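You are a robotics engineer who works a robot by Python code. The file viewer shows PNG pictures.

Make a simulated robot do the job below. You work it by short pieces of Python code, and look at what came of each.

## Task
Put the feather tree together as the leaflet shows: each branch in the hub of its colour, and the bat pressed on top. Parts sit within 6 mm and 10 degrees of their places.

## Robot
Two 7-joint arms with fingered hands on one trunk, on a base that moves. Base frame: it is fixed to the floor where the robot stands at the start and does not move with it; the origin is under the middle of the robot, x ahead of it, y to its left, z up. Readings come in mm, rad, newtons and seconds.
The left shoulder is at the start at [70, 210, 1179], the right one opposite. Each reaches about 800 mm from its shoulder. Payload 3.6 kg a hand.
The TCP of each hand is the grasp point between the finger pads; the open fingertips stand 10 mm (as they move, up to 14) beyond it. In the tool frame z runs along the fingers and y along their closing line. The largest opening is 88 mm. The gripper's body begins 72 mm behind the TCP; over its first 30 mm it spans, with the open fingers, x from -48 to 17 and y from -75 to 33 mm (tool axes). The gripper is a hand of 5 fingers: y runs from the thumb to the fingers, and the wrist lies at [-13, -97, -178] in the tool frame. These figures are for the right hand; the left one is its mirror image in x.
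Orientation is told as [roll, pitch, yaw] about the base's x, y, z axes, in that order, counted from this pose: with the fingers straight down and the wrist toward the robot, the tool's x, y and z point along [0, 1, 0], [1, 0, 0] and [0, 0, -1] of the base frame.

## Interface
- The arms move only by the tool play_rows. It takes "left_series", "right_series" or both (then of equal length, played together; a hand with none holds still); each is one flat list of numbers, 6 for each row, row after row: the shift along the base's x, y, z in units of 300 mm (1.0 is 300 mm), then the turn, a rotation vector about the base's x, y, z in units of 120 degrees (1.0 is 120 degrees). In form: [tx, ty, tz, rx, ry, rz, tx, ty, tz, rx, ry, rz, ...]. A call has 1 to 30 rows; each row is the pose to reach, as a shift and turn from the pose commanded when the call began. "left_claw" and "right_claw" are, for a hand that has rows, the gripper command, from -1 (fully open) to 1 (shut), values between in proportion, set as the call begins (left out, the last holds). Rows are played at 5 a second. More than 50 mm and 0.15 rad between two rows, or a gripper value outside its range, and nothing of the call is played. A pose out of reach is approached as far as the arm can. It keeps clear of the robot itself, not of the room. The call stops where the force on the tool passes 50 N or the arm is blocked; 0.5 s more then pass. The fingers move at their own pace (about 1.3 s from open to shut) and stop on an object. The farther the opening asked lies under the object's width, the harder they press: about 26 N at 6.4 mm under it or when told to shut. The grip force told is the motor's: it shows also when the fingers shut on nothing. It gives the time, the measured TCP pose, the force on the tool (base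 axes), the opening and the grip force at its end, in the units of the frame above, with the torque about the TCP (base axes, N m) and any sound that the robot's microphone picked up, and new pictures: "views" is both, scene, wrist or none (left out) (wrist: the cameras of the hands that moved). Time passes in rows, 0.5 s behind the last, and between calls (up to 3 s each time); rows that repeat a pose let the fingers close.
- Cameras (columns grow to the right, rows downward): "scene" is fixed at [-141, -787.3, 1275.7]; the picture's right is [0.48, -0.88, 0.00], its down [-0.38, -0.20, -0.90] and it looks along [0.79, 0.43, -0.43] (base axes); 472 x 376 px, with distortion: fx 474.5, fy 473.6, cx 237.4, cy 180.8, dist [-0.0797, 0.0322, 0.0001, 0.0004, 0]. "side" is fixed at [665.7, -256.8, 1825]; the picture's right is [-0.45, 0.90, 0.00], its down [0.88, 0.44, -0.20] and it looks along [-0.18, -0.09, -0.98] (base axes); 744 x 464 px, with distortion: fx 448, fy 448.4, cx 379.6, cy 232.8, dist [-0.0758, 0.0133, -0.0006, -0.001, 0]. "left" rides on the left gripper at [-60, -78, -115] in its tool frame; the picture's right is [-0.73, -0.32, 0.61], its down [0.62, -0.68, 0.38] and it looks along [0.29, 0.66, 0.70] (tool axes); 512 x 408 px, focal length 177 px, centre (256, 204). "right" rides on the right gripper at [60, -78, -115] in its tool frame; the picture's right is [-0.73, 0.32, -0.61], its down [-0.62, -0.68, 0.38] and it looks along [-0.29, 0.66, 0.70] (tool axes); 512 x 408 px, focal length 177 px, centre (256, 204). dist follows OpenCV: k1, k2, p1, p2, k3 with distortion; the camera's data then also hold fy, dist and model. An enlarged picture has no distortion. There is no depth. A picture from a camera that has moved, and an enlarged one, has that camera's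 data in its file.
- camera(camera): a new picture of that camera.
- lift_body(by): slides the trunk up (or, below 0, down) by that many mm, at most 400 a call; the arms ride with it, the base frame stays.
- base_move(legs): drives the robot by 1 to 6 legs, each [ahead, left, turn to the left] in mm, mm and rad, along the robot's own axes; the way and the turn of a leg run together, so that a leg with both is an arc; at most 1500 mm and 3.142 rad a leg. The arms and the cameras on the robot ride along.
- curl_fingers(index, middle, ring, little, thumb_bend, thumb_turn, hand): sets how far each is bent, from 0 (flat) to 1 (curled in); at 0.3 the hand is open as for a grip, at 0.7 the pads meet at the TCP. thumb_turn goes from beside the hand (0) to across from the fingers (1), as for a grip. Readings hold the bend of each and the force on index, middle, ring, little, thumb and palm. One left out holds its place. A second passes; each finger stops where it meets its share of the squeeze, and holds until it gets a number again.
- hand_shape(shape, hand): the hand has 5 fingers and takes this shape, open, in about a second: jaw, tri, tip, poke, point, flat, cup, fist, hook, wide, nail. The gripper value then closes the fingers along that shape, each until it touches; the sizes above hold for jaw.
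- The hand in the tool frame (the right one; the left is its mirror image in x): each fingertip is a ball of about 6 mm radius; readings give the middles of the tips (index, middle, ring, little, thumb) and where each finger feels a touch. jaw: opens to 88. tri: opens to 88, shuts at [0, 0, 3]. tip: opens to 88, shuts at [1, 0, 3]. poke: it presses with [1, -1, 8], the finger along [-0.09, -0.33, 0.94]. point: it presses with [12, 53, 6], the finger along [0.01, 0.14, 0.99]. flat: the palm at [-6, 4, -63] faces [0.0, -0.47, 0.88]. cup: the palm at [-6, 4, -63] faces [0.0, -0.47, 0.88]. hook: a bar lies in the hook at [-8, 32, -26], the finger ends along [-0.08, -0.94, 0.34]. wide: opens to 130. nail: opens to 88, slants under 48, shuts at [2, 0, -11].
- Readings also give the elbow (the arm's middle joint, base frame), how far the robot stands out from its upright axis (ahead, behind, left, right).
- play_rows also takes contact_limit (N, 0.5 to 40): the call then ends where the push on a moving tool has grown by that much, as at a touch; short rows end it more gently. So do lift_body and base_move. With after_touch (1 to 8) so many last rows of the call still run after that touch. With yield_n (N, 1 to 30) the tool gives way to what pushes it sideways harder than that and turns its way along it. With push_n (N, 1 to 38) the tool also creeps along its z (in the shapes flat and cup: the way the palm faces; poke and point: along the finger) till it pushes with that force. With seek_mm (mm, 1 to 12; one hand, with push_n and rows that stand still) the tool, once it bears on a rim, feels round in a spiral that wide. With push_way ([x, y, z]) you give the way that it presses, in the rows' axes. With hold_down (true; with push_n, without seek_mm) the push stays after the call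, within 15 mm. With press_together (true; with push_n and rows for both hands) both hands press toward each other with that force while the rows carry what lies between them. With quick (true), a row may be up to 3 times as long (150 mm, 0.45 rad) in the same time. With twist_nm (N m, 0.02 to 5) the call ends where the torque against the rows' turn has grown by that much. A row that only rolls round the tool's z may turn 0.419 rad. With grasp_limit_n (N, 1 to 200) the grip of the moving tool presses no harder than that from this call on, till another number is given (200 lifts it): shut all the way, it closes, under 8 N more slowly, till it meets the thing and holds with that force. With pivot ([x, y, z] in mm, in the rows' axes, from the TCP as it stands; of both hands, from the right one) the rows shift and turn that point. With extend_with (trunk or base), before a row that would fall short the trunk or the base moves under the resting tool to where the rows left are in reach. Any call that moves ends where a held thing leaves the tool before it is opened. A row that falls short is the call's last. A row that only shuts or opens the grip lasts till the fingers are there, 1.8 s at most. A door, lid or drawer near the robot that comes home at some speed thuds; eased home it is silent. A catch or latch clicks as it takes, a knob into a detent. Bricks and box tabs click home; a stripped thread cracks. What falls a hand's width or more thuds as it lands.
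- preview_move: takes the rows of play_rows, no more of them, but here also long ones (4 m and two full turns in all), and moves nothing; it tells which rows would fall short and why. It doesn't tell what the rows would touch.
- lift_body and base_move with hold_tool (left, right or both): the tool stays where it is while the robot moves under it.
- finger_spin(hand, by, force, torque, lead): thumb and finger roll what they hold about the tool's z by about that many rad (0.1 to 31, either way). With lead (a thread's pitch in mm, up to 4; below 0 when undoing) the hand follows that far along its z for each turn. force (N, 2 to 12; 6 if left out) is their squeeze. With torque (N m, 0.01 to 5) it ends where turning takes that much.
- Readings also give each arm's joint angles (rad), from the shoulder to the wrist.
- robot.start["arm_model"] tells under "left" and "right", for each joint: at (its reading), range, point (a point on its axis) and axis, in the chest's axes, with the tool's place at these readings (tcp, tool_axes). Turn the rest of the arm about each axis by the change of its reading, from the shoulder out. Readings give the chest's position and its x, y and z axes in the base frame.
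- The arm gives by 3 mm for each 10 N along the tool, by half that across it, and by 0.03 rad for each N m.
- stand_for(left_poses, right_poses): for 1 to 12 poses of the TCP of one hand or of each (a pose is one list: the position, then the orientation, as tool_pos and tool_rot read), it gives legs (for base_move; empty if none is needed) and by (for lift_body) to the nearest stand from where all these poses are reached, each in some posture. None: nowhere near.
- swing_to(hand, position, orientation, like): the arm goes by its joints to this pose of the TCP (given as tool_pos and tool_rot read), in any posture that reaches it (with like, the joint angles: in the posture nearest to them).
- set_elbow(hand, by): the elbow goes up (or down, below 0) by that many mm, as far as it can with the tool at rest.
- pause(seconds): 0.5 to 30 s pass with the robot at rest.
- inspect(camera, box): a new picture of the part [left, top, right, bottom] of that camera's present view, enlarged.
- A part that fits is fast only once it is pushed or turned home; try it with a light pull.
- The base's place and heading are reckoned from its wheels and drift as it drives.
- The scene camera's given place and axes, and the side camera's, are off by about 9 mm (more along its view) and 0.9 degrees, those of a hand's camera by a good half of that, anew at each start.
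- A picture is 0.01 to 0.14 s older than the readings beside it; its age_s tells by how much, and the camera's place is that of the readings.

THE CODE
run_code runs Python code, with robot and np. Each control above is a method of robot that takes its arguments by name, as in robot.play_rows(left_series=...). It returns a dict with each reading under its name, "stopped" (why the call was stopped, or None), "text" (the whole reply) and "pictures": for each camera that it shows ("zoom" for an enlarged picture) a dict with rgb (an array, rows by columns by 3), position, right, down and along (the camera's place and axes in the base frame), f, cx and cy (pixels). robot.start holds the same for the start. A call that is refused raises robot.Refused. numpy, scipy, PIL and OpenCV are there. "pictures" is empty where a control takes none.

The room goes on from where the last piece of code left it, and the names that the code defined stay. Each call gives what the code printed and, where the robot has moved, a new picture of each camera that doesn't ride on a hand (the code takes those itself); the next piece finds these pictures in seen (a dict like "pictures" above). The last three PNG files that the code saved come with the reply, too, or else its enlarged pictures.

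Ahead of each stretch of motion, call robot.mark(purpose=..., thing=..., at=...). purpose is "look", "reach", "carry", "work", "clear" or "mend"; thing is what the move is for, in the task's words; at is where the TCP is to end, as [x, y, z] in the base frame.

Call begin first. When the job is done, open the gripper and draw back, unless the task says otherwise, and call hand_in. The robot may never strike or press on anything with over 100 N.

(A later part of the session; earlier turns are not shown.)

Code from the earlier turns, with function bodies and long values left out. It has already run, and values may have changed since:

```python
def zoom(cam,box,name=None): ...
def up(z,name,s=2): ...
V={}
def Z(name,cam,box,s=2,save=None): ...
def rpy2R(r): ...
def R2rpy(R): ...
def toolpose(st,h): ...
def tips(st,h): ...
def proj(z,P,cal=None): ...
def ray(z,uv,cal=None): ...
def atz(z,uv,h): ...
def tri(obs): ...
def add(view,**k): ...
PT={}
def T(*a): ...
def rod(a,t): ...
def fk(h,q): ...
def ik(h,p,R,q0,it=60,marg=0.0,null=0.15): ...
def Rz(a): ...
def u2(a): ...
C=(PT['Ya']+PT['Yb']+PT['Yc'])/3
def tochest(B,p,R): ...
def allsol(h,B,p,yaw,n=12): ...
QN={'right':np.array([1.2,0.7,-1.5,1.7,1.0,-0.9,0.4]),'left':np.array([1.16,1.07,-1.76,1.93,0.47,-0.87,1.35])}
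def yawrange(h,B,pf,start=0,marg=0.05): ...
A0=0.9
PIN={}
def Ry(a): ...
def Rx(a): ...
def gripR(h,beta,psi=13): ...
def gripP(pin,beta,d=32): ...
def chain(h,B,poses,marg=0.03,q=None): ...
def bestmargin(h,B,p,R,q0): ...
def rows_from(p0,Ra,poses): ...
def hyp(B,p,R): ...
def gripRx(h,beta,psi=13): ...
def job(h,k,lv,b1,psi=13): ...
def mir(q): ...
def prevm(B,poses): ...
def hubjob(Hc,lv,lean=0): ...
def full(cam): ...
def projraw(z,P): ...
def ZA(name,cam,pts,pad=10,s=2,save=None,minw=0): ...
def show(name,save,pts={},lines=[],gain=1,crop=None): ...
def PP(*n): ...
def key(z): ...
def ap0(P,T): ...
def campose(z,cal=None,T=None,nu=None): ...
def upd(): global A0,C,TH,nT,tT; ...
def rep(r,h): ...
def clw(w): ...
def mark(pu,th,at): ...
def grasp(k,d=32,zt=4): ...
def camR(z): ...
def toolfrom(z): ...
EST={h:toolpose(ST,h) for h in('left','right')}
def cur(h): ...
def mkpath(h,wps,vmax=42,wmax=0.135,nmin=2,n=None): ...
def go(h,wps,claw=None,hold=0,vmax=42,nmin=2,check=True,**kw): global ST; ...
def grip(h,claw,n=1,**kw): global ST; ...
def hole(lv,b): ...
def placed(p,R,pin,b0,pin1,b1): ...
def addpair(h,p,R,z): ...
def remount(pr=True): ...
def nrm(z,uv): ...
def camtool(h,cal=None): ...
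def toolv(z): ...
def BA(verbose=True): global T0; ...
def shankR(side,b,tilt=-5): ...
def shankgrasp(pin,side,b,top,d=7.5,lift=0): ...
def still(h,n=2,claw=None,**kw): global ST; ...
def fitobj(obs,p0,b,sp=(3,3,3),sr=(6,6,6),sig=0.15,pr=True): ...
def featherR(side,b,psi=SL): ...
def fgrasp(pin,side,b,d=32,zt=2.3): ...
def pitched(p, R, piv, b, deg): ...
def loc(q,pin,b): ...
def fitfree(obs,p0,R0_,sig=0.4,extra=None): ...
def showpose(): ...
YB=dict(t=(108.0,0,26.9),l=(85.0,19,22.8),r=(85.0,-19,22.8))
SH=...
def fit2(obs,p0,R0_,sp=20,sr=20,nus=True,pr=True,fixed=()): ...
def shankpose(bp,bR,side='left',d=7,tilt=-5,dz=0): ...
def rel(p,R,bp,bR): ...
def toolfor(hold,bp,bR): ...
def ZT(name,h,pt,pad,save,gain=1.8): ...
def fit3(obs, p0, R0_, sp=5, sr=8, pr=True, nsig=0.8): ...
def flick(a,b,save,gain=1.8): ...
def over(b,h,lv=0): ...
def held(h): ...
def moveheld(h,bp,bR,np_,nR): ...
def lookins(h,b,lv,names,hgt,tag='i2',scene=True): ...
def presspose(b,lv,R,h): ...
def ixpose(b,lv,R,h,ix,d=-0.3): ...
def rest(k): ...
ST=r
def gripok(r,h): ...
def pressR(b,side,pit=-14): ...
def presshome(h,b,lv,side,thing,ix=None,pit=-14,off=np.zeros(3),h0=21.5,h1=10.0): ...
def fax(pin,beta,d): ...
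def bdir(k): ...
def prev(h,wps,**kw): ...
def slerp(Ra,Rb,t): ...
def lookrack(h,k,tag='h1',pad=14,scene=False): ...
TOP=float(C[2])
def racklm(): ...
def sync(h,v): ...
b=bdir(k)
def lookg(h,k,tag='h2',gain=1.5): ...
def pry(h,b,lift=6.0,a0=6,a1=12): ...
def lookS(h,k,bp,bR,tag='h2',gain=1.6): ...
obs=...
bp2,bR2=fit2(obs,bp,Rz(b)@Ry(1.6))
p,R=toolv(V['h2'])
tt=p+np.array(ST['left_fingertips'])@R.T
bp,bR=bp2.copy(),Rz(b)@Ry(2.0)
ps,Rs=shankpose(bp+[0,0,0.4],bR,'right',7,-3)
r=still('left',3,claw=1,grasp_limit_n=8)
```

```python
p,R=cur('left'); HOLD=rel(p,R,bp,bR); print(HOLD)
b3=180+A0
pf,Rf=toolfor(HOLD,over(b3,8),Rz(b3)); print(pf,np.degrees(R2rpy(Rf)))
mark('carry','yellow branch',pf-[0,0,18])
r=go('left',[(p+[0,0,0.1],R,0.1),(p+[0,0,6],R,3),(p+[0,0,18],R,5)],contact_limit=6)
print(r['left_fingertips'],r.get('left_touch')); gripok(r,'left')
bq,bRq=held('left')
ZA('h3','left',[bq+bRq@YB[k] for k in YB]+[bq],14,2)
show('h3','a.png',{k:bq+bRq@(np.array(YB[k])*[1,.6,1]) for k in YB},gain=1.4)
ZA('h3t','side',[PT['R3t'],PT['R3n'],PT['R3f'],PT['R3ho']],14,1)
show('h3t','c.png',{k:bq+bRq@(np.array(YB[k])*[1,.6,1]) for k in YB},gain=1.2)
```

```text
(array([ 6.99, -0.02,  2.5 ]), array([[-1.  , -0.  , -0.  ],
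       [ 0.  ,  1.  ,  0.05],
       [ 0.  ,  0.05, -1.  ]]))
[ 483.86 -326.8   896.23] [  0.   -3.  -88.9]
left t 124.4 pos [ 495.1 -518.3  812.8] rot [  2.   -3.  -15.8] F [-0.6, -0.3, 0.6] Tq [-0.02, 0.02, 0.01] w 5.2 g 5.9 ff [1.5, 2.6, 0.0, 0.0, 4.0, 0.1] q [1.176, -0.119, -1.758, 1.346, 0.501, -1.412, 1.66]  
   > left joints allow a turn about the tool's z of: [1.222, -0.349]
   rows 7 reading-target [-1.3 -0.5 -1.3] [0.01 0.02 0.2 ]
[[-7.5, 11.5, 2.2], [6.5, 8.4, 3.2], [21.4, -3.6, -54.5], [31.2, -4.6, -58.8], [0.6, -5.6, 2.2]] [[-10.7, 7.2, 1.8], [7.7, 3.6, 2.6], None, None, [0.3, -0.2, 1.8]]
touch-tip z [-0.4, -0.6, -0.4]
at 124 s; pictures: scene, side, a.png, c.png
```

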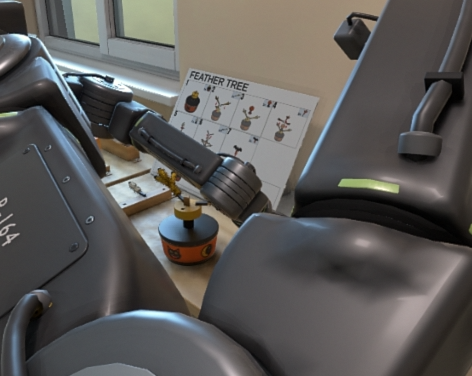

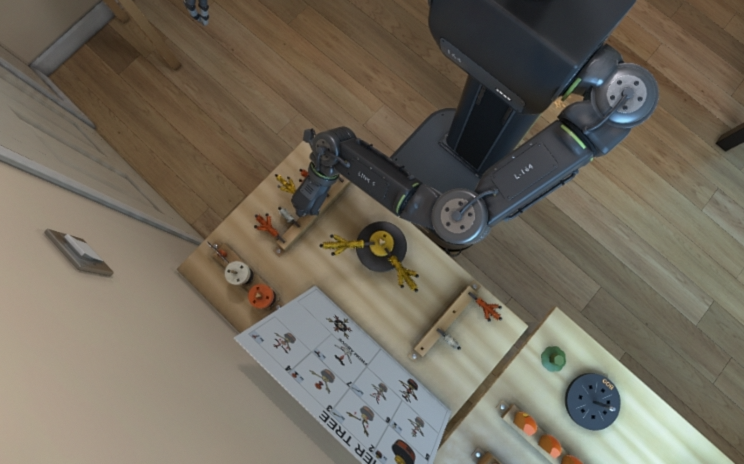

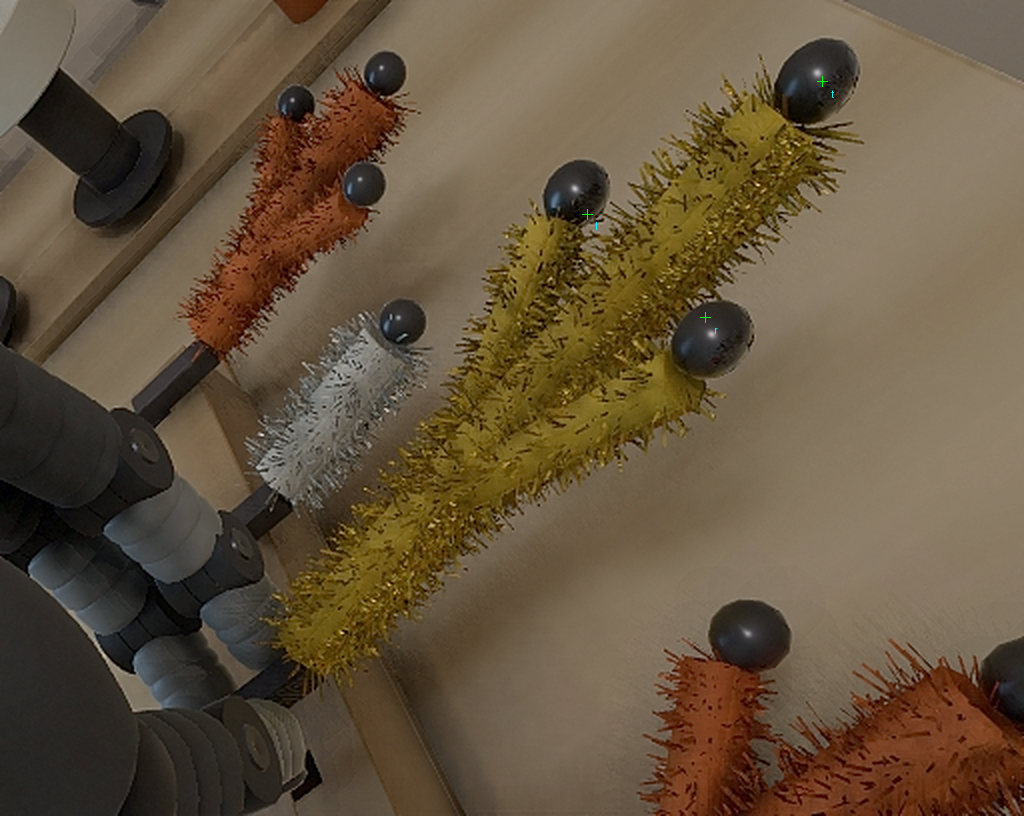

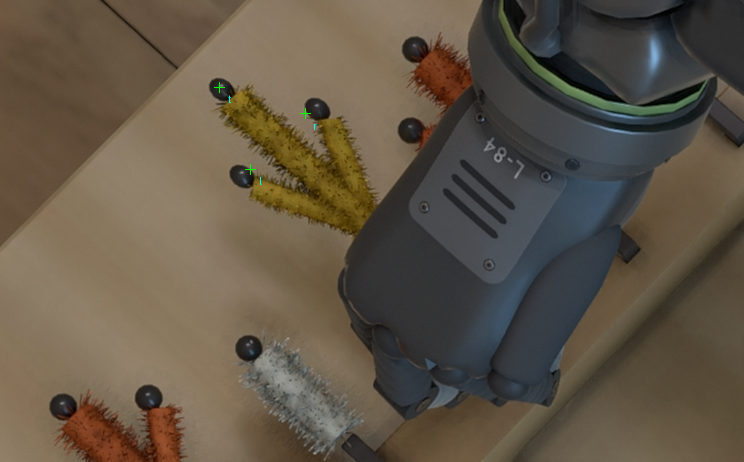

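```python
p,R=cur('left')
wps=[(p+[0,3,22],slerp(R,Rf,0.04),14),(np.array([484,-440,885.]),slerp(R,Rf,0.5),30),(pf+[-2,-18,10],slerp(R,Rf,0.95),30),(pf,Rf,10)]
r=go('left',wps,hold=1)
print(r['left_fingertips'],r.get('left_touch')); gripok(r,'left')
bq,bRq=lookins('left',b3,0,['Ya','Yb','Yc'],8)
z=ZA('i2t','side',[bq+bRq@YB['t'],bq+bRq@YB['l'],bq+bRq@YB['r'],C],20,1)
show('i2t','c.png',{k:bq+bRq@YB[k] for k in YB})
```

```text
left t 128.0 pos [ 482.4 -327.1  897.5] rot [ -0.2  -2.9 -88.7] F [-0.1, -0.3, -0.4] Tq [-0.02, -0.01, 0.0] w 3.3 g 5.6 ff [1.8, 3.0, 0.0, 0.0, 4.1, 0.0] q [1.585, 0.749, -1.957, 2.049, 1.346, -0.538, 0.089]  
   > left joints allow a turn about the tool's z of: [0.0, -3.142]
   rows 17 reading-target [-1.5 -0.3  1.3] [0.07 0.23 0.19]
[[-7.2, 9.4, 1.2], [6.5, 8.4, 3.2], [21.4, -3.6, -54.5], [31.2, -4.6, -58.8], [0.6, -5.6, 2.2]] [[-9.8, 6.9, 2.6], [7.7, 4.5, 3.0], None, None, [-0.2, 0.1, 2.1]]
touch-tip z [1.4, -0.2, -0.1]
at 128 s; pictures: scene, side, b.png, a.png, c.png
```

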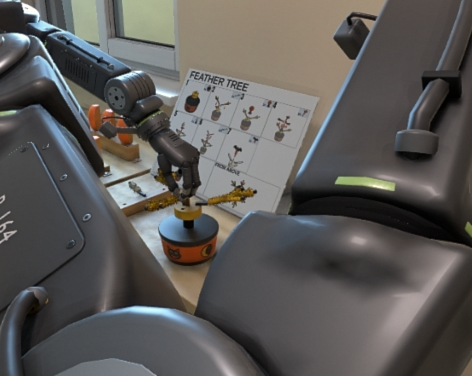

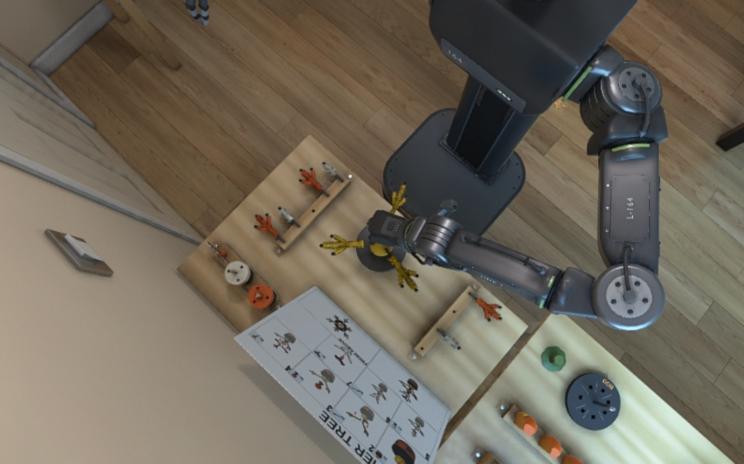

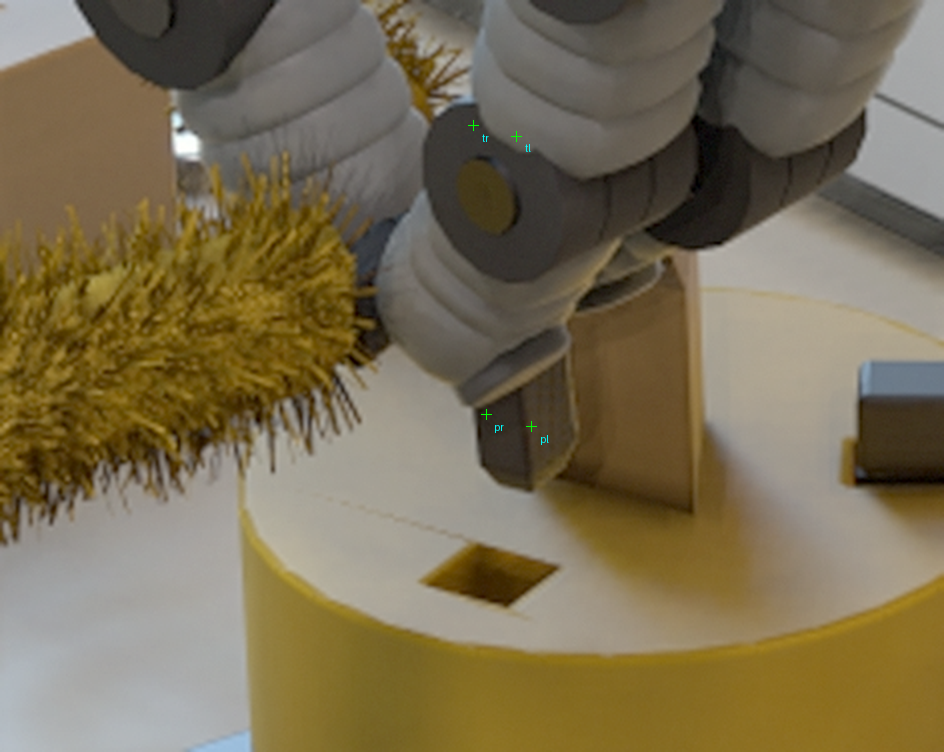

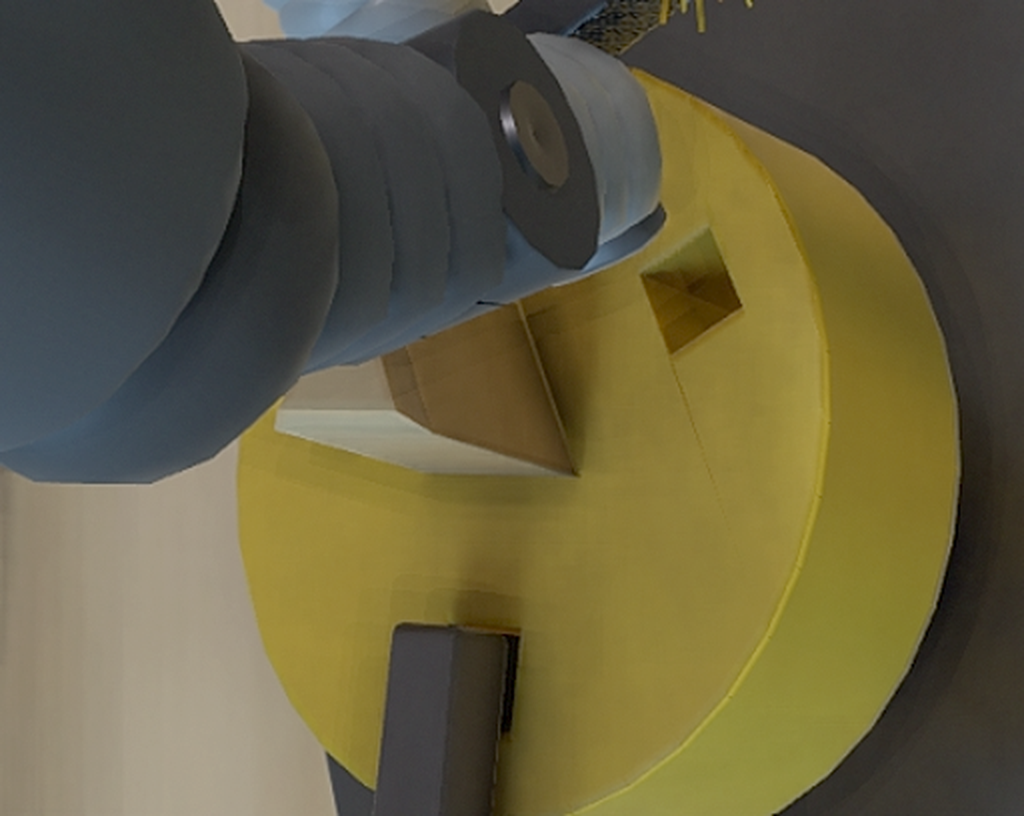

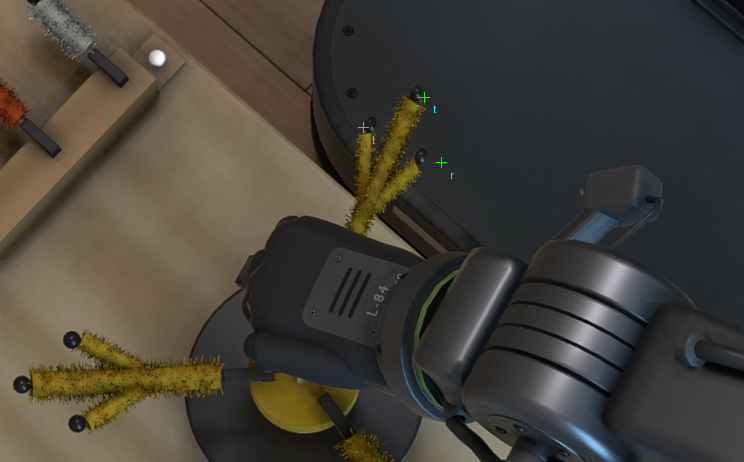

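```python
ZA('h3','left',[bq+bRq@YB[k] for k in YB]+[bq,PT['Ya']],14,2)
show('h3','a.png',{k:bq+bRq@(np.array(YB[k])*[1,.7,1]) for k in YB},gain=1.4)
ZA('h3s','scene',[bq+bRq@YB[k] for k in YB]+[bq,PT['Ya']],10,2)
show('h3s','b.png',{k:bq+bRq@(np.array(YB[k])*[1,.7,1]) for k in YB},gain=1.4)
```

```text
at 128 s; pictures: a.png, b.png
```

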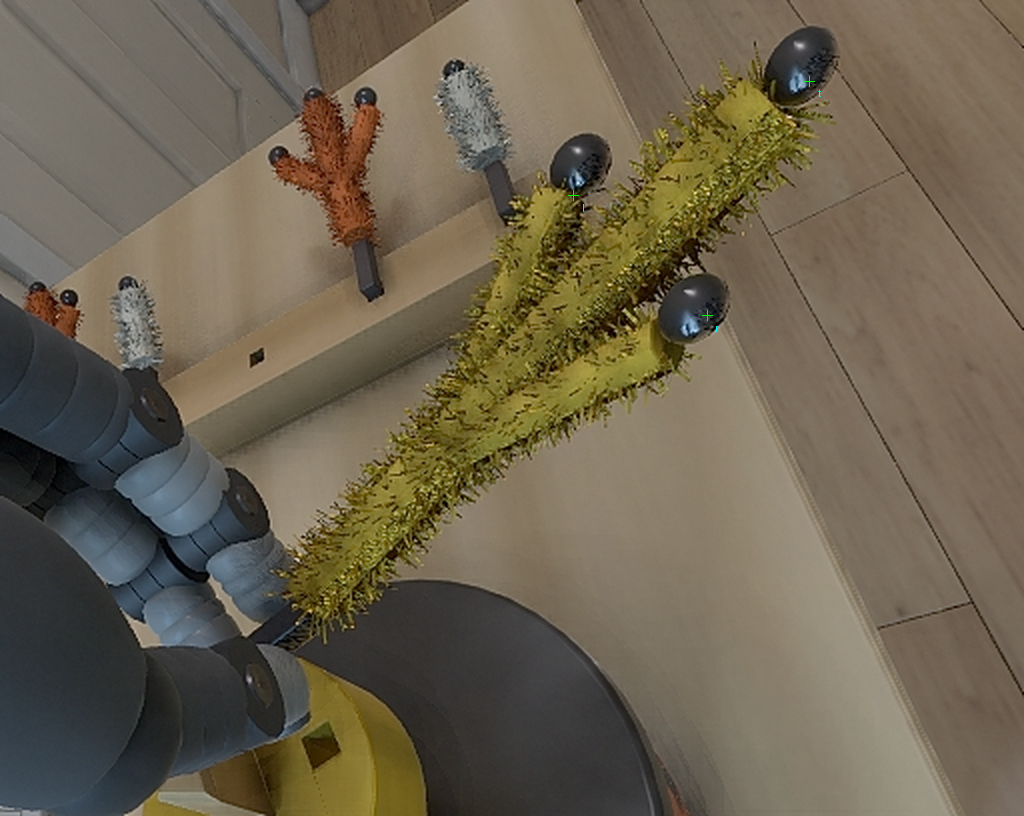

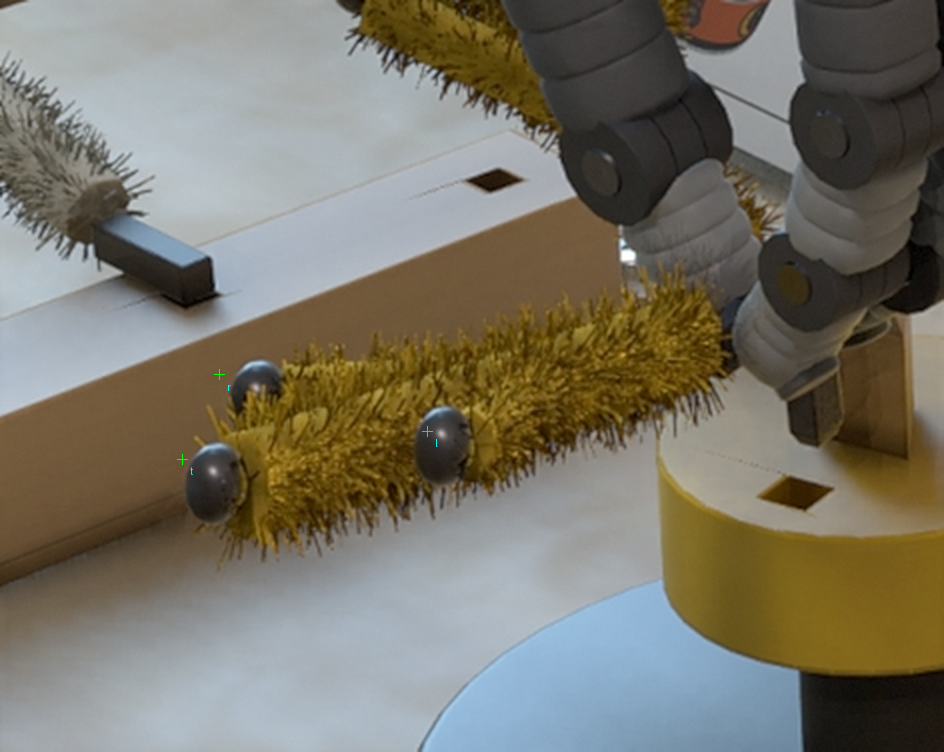

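```python
SH['col']=(1.9,1.9,-19.8); SH['cor']=(1.9,-1.9,-19.8)
obs=[('i2','Ya',(691,291),0.3),('h3','t',(801,66),0.6),('h3','l',(580,164),0.8),('h3','r',(694,308),0.8),
('h3s','t',(213,482),0.6),('h3s','l',(443,445),0.8),('h3s','r',(257,392),1),
('i2s','por',(480,460),0.3),('i2s','pol',(529,474),0.3),('i2s','pl',(578,440),0.3),('i2s','col',(531,491),0.3),('i2s','cor',(496,482),0.3),
('i2t','t',(417,93),1.0),('i2t','l',(370,124),1.2),('i2t','r',(421,157),1.2)]
bp,bR=fit3(obs,bq,bRq)
print(over(b3,8),loc(bp+bR@SH['pt'],np.r_[hole(0,b3)[:2],TOP],b3), proj(V['i2s'],PT['Ya']))
pt,Rt=toolv(V['i2']); print(pt,cur('left')[0],rel(pt,Rt,bp,bR))
```

```text
origin [ 490.16 -330.59  894.11] tip [ 490.35 -330.51  874.31] yaw,pitch(tip down),roll [-178.84    0.57   -0.22] narrow 0.68 sd [0.36 0.61 0.26 1.65 0.22 0.76] 
  res/sig [-0.3 -0.5  0.3 -0.  -1.1  2.8  0.8 -2.  -0.8 -0.6  1.   0.4 -1.1 -0.1  0.   0.3  0.3  0.2 -0.  -0.3 -0.  -0.   0.1 -0.1  0.2 -0.4 -0.5  1.5  0.4
 -1.9]
[ 490.85 -326.78  893.73] [0.57 3.72 8.38] [491.46 573.53]
[ 482.46 -328.66  897.13] [ 483.86 -326.8   896.23] (array([7.67, 1.95, 3.07]), array([[-1.  , -0.  , -0.02],
       [-0.  ,  1.  ,  0.05],
       [ 0.02,  0.05, -1.  ]]))
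at 128 s; pictures: none, as the robot has not moved
```

```python
sync('left','i2')
p,R=moveheld('left',bp,bR,over(b3,2.2),Rz(b3))
r=go('left',[(p,R,3.5)],hold=1); gripok(r,'left')
bq,bRq=lookins('left',b3,0,['Ya','Yb','Yc'],2.2)
ZA('h3','left',[bq+bRq@YB[k] for k in YB]+[bq,PT['Ya']],14,2)
show('h3','c.png',{k:bq+bRq@(np.array(YB[k])*[1,.7,1]) for k in YB},gain=1.4)
show('i2s','b.png',{k:bq+bRq@(np.array(SH[k])*[1,.68,1]) for k in('por','pol','pl','col','cor')},gain=1.6)
```

```text
left t 129.0 pos [ 483.8 -323.5  891.8] rot [ -0.9  -3.2 -88.5] F [0.3, -0.7, 0.3] Tq [-0.03, -0.06, 0.0] w 3.3 g 5.5 ff [1.7, 2.9, 0.0, 0.0, 4.1, 0.1] q [1.573, 0.756, -1.962, 2.039, 1.358, -0.522, 0.063]  
   > left joints allow a turn about the tool's z of: [0.0, 0.0]
   rows 5 reading-target [0.6 1.3 0.8] [0.06 0.29 0.38]
touch-tip z [0.0, -0.1, 0.7]
at 129 s; pictures: scene, side, a.png, c.png, b.png
```

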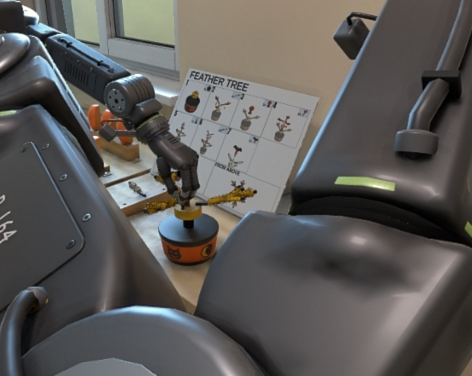

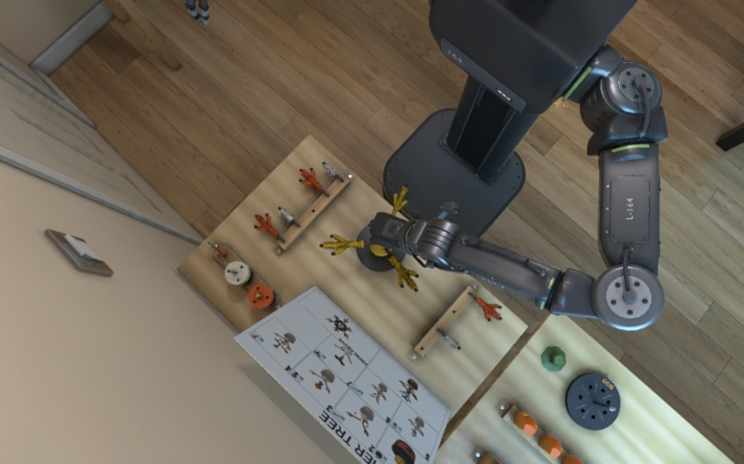

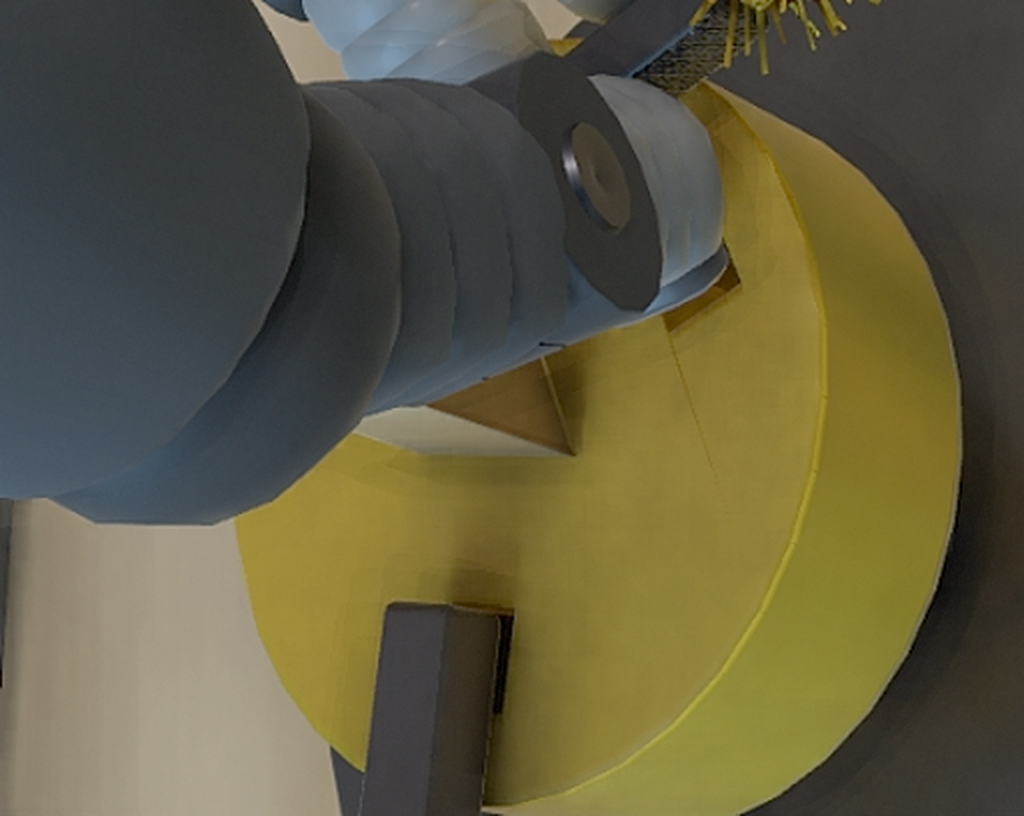

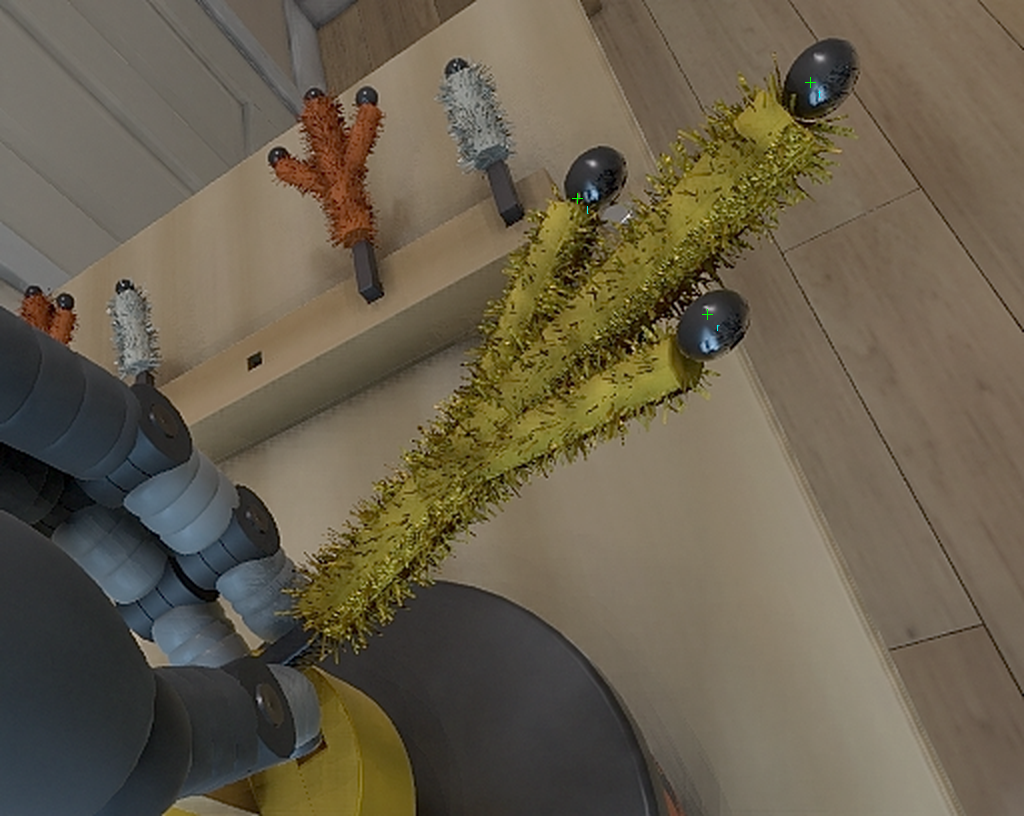

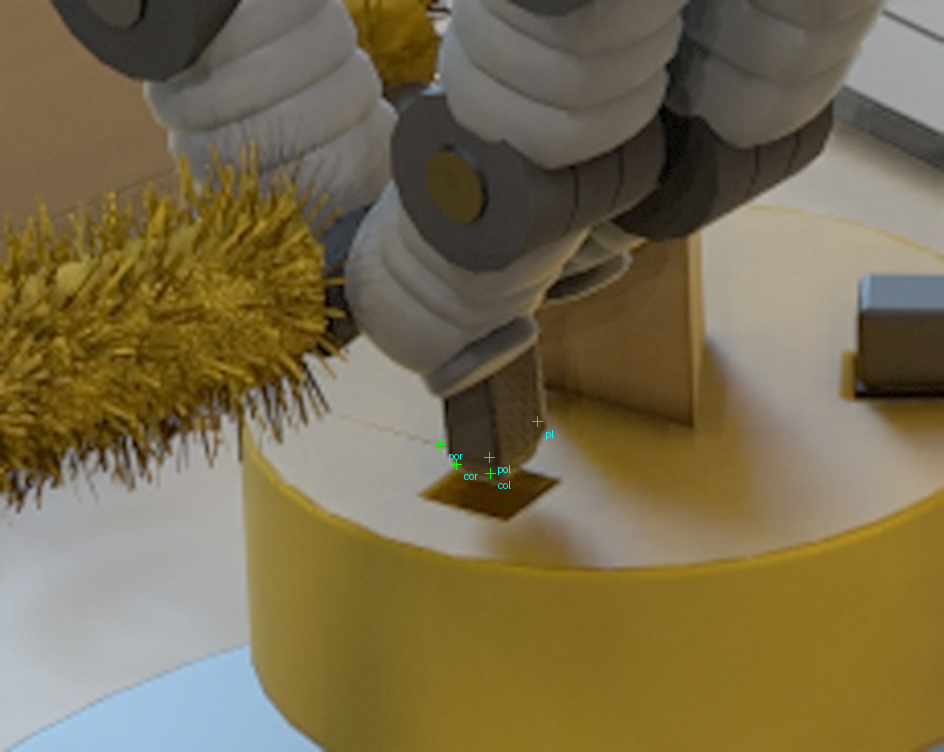

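```python
HOLD=rel(pt,Rt,bp,bR)
ZA('i2t','side',[bq+bRq@YB['t'],bq+bRq@YB['l'],bq+bRq@YB['r'],C],20,1)
obs=[('i2','Ya',(688.5,267),0.3),('h3','t',(821,78),0.6),('h3','l',(595,178),0.8),('h3','r',(713,326),0.8),
('i2s','por',(448,452),0.3),('i2s','pol',(498,467),0.3),('i2s','pl',(546,432),0.3),('i2s','col',(499,484),0.3)]
bp,bR=fit3(obs,bq,bRq,sp=1.5,sr=1.5)
e=loc(bp+bR@SH['pt'],np.r_[hole(0,b3)[:2],TOP],b3); print(e)
pt,Rt=toolv(V['i2']); bp4=pt+Rt@HOLD[0]; bR4=Rt@HOLD[1]; e2=loc(bp4+bR4@SH['pt'],np.r_[hole(0,b3)[:2],TOP],b3); print(e2,pt,cur('left')[0])
```

```text
origin [ 490.34 -327.83  887.89] tip [ 490.09 -327.92  868.09] yaw,pitch(tip down),roll [-179.98   -0.72    0.26] narrow 0.73 sd [0.52 0.51 0.35 1.28 0.8  0.84] 
  res/sig [-0.4 -0.1  0.6 -0.3 -1.6  1.9  0.9 -1.2 -0.4  0.1  0.1 -0.   0.3  0.1 -0.  -0.2]
[0.78 1.13 2.16]
[0.45 0.33 2.33] [ 482.67 -325.19  891.13] [ 483.18 -324.83  891.02]
at 129 s; pictures: 493_zoom.png
```

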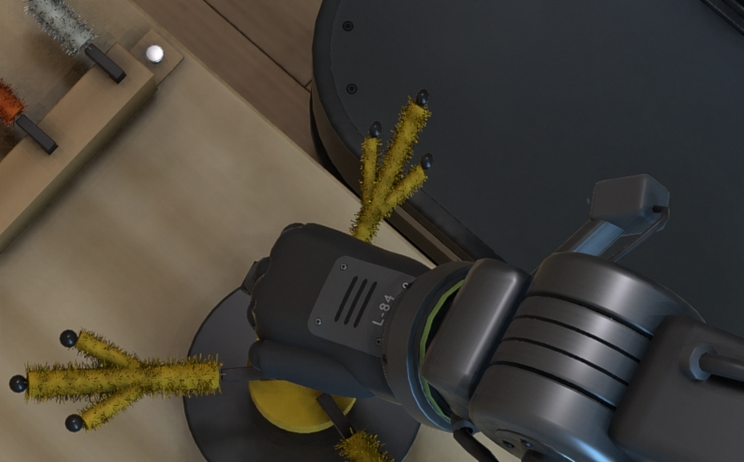

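```python
sync('left','i2')
p,R=cur('left'); p1=p-0.55*u2(b3)-0.9*u2(b3+90)
mark('carry','yellow branch',p1-[0,0,13.5])
r=go('left',[(p1-[0,0,0.3],R,1.0),(p1-[0,0,13.5],R,3)],contact_limit=4)
print(r['left_fingertips'],r.get('left_touch')); gripok(r,'left')
bq,bRq=lookins('left',b3,0,['Ya','Yb','Yc'],-11)
```

```text
left t 131.2 pos [ 485.7 -322.2  878.8] rot [ -1.   -3.2 -88.5] F [-1.1, -0.5, 1.4] Tq [-0.01, 0.0, -0.01] w 3.3 g 5.7 ff [1.5, 2.9, 0.0, 0.1, 4.0, 0.0] q [1.543, 0.752, -1.97, 2.018, 1.342, -0.504, 0.049]  
   > left joints allow a turn about the tool's z of: [0.0, 0.0]
   rows 8 reading-target [2.5 2.1 1.2] [0.06 0.4  0.38]
[[-7.2, 9.4, 1.2], [6.5, 8.4, 3.2], [21.4, -3.6, -54.5], [31.2, -4.6, -58.8], [0.6, -5.6, 2.2]] [[-9.8, 6.8, 1.4], [7.2, 3.8, 2.6], None, None, [-0.1, 0.2, 1.7]]
touch-tip z [0.2, -0.6, -0.5]
at 131 s; pictures: scene, side, b.png, a.png
```

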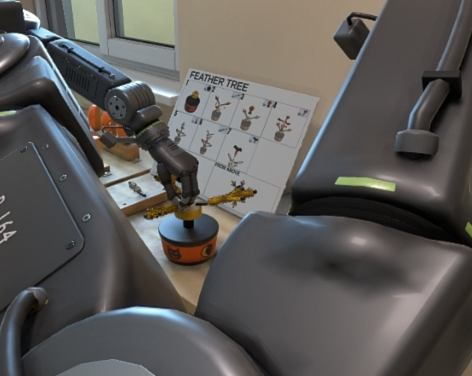

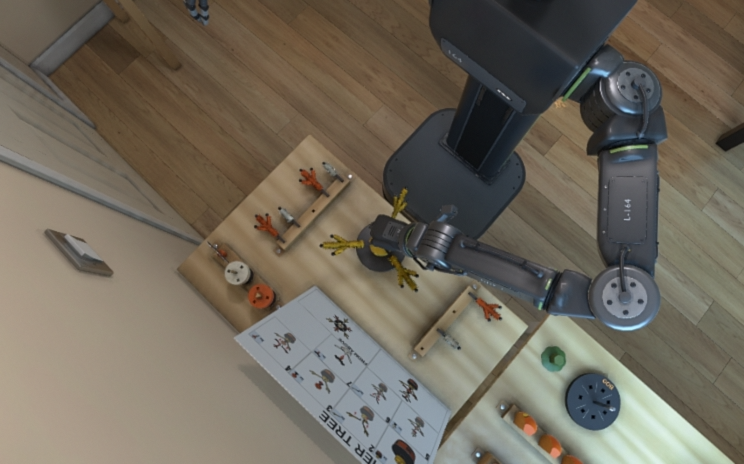

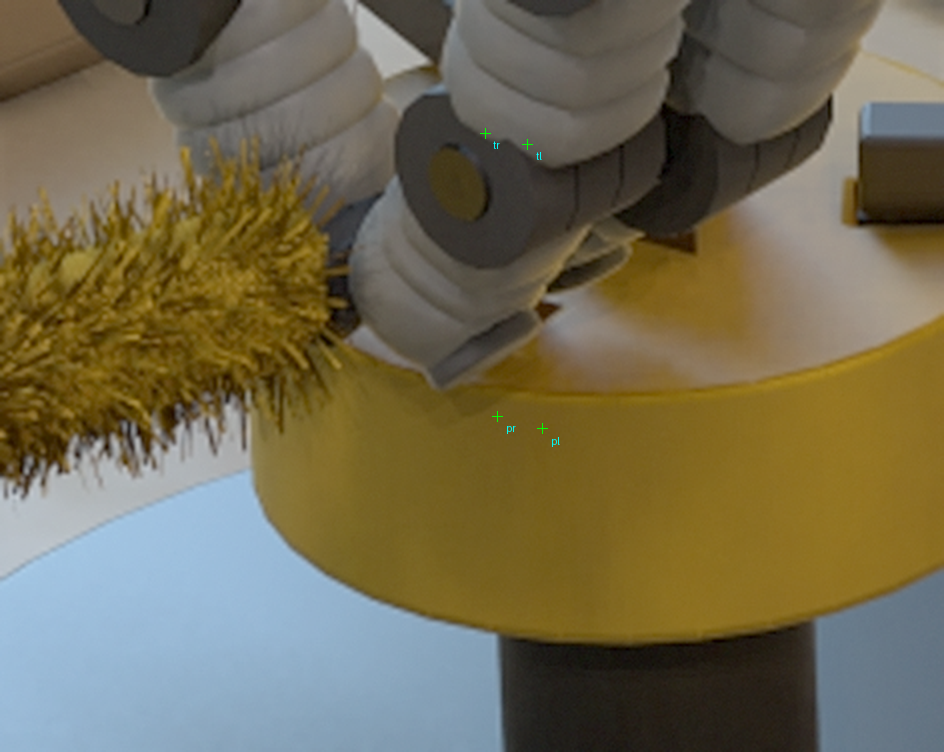

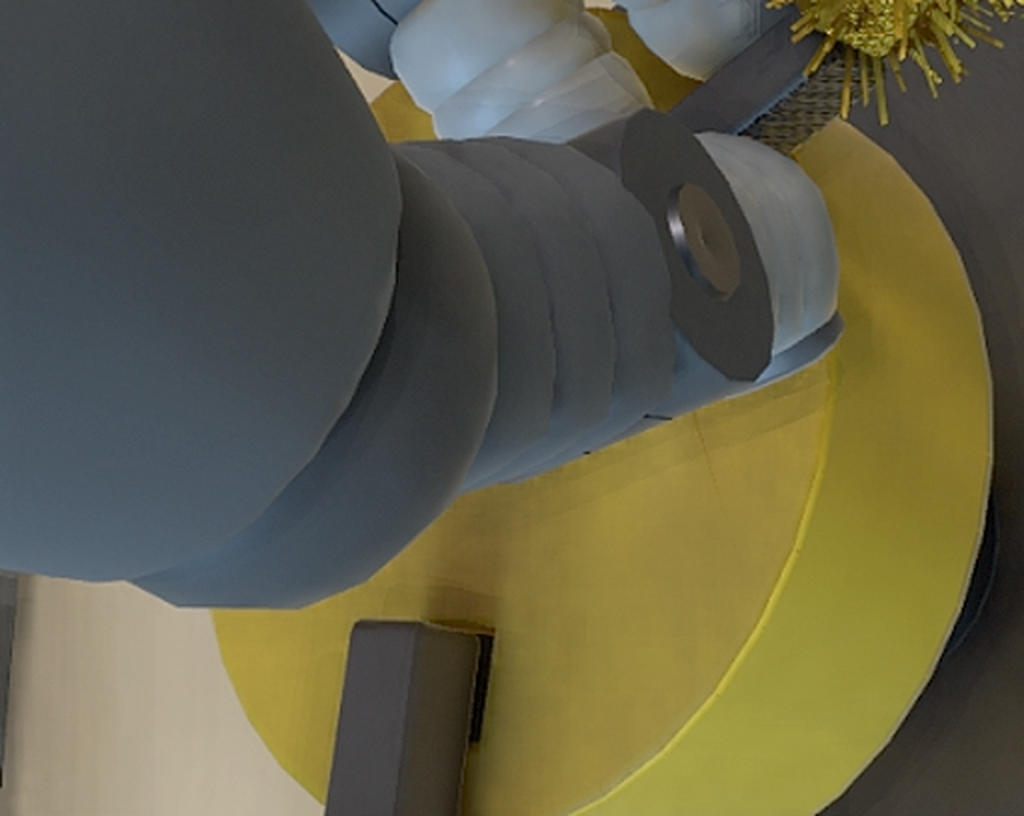

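```python
r=presshome('left',b3,0,'right','yellow branch',ix=np.array([7,1.8,3.0]),off=0.9*u2(b3)+np.array([0,0,-0.5]))
bq,bRq=lookins('left',b3,0,['Ya','Yb','Yc'],-16.1)
print(r['left_fingertips'],r.get('left_touch'))
```

```text
left t 133.8 pos [ 486.2 -322.7  892.8] rot [-14.   -3.9 -87.9] F [-0.7, 0.1, -0.1] Tq [-0.01, 0.01, 0.04] w 13.0 g 0.1 ff [0.0, 0.1, 0.1, 0.0, 0.0, 0.0] q [1.522, 0.759, -1.888, 1.894, 1.899, -0.592, -0.333]  
   > left joints allow a turn about the tool's z of: [1.396, -0.175]
   rows 6 reading-target [ 2.1  2.2 -0.1] [-0.02  0.    0.04]
left t 136.7 pos [ 485.9 -323.6  881.6] rot [-13.9  -3.9 -87.9] F [-0.1, -0.1, 2.3] Tq [0.0, 0.01, -0.02] w 0.0 g 8.0 ff [0.1, 0.0, 0.0, 0.0, 0.0, 0.0] q [1.496, 0.754, -1.892, 1.881, 1.883, -0.578, -0.342] STOP stopped in row 7 (left hand): the force on the tool changed by as much as was asked; the commanded pose now lies on the row's line, as far along as the tool got
   > left joints allow a turn about the tool's z of: [1.396, -0.175]
   > stopped in row 7 (left hand): the force on the tool changed by as much as was asked; the commanded pose now lies on the row's line, as far along as the tool got
   rows 7 reading-target [1.8 1.3 1.7] [-0.01 -0.11  0.04]
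[[-7.3, 3.4, 3.9], [6.6, 1.8, 3.0], [20.9, -5.0, -51.4], [29.9, -6.0, -55.8], [-1.0, -2.2, 3.5]] None
at 138 s; pictures: scene, side, b.png, a.png
```

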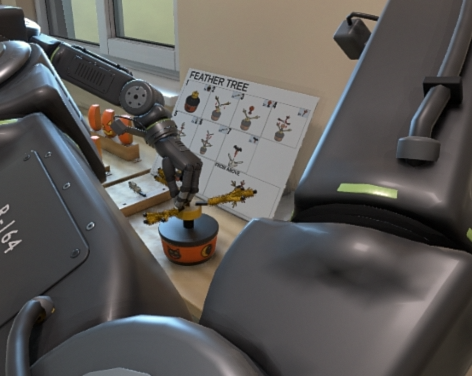

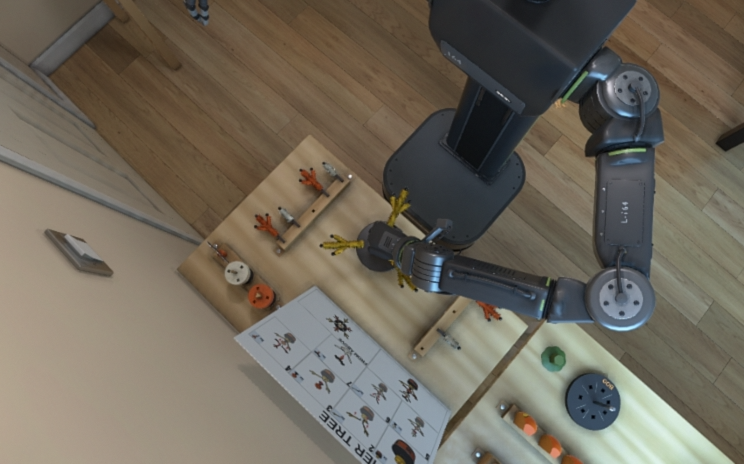

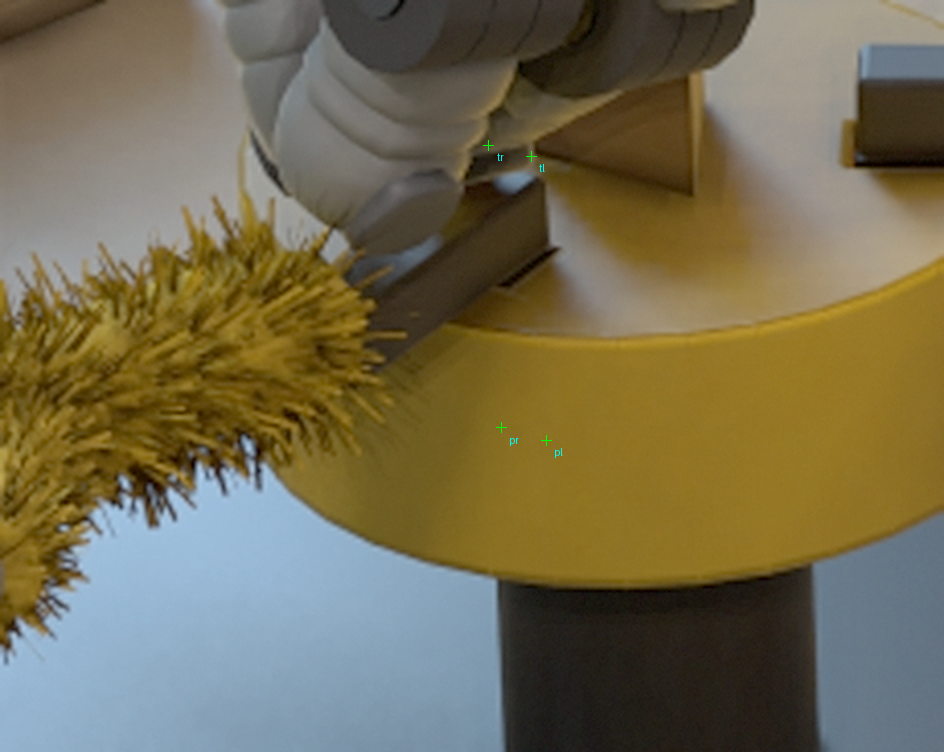

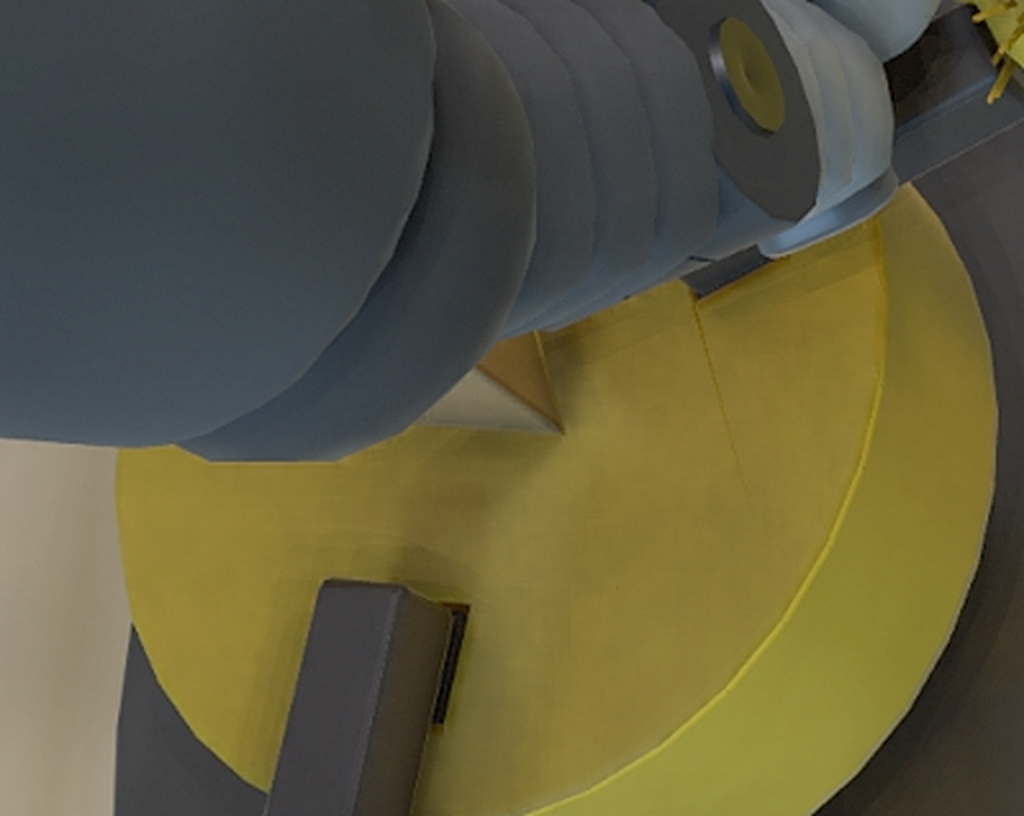

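```python
k='L1'; b=bdir(k); pg,Rg=fgrasp(PIN[k],'left',b,30); print(pg,np.degrees(R2rpy(Rg)))
p,R=cur('left')
wps=[(p+[0,2,28],R,20),(np.array([490,-250,930.]),slerp(R,Rg,0.4)),(np.array([512,-110,880.]),slerp(R,Rg,0.9)),(pg-24*Rg[:,2],Rg,25)]
mark('clear','yellow branch',wps[-1][0])
r=go('left',wps,claw=clw(22),hold=1)
lookrack('left','L1',tag='u1')
ZA('tree','scene',[C+[0,0,60],C-[0,0,60],C+130*u2(-59),C+130*u2(181),C+130*u2(61)],10,2,save='b.png')
ZA('treet','side',[C+130*u2(-59),C+130*u2(181),C+130*u2(61)],10,1,save='c.png')
print(QN,ST['right_joint angles'])
```

```text
[520.05 -70.91 796.75] [ 12.83  -3.9  -16.8 ]
left t 142.4 pos [516.  -75.8 818.4] rot [ 12.5  -4.  -16.6] F [-1.4, -0.6, 0.0] Tq [-0.02, 0.01, -0.01] w 20.8 g 0.0 ff [0.1, 0.1, 0.0, 0.0, 0.1, 0.0] q [1.457, 1.26, -2.225, 2.358, 0.133, -1.18, 1.543]  
   > left joints allow a turn about the tool's z of: [3.84, -0.175]
   rows 19 reading-target [-1.  -0.2 -1.7] [-0.36 -0.01  0.16]
{'right': array([ 1.2,  0.7, -1.5,  1.7,  1. , -0.9,  0.4]), 'left': array([ 1.16,  1.07, -1.76,  1.93,  0.47, -0.87,  1.35])} [-1.18, 1.197, 1.7, 2.18, 1.587, -1.429, 0.241]
at 142 s; pictures: scene, side, a.png, b.png, c.png
```

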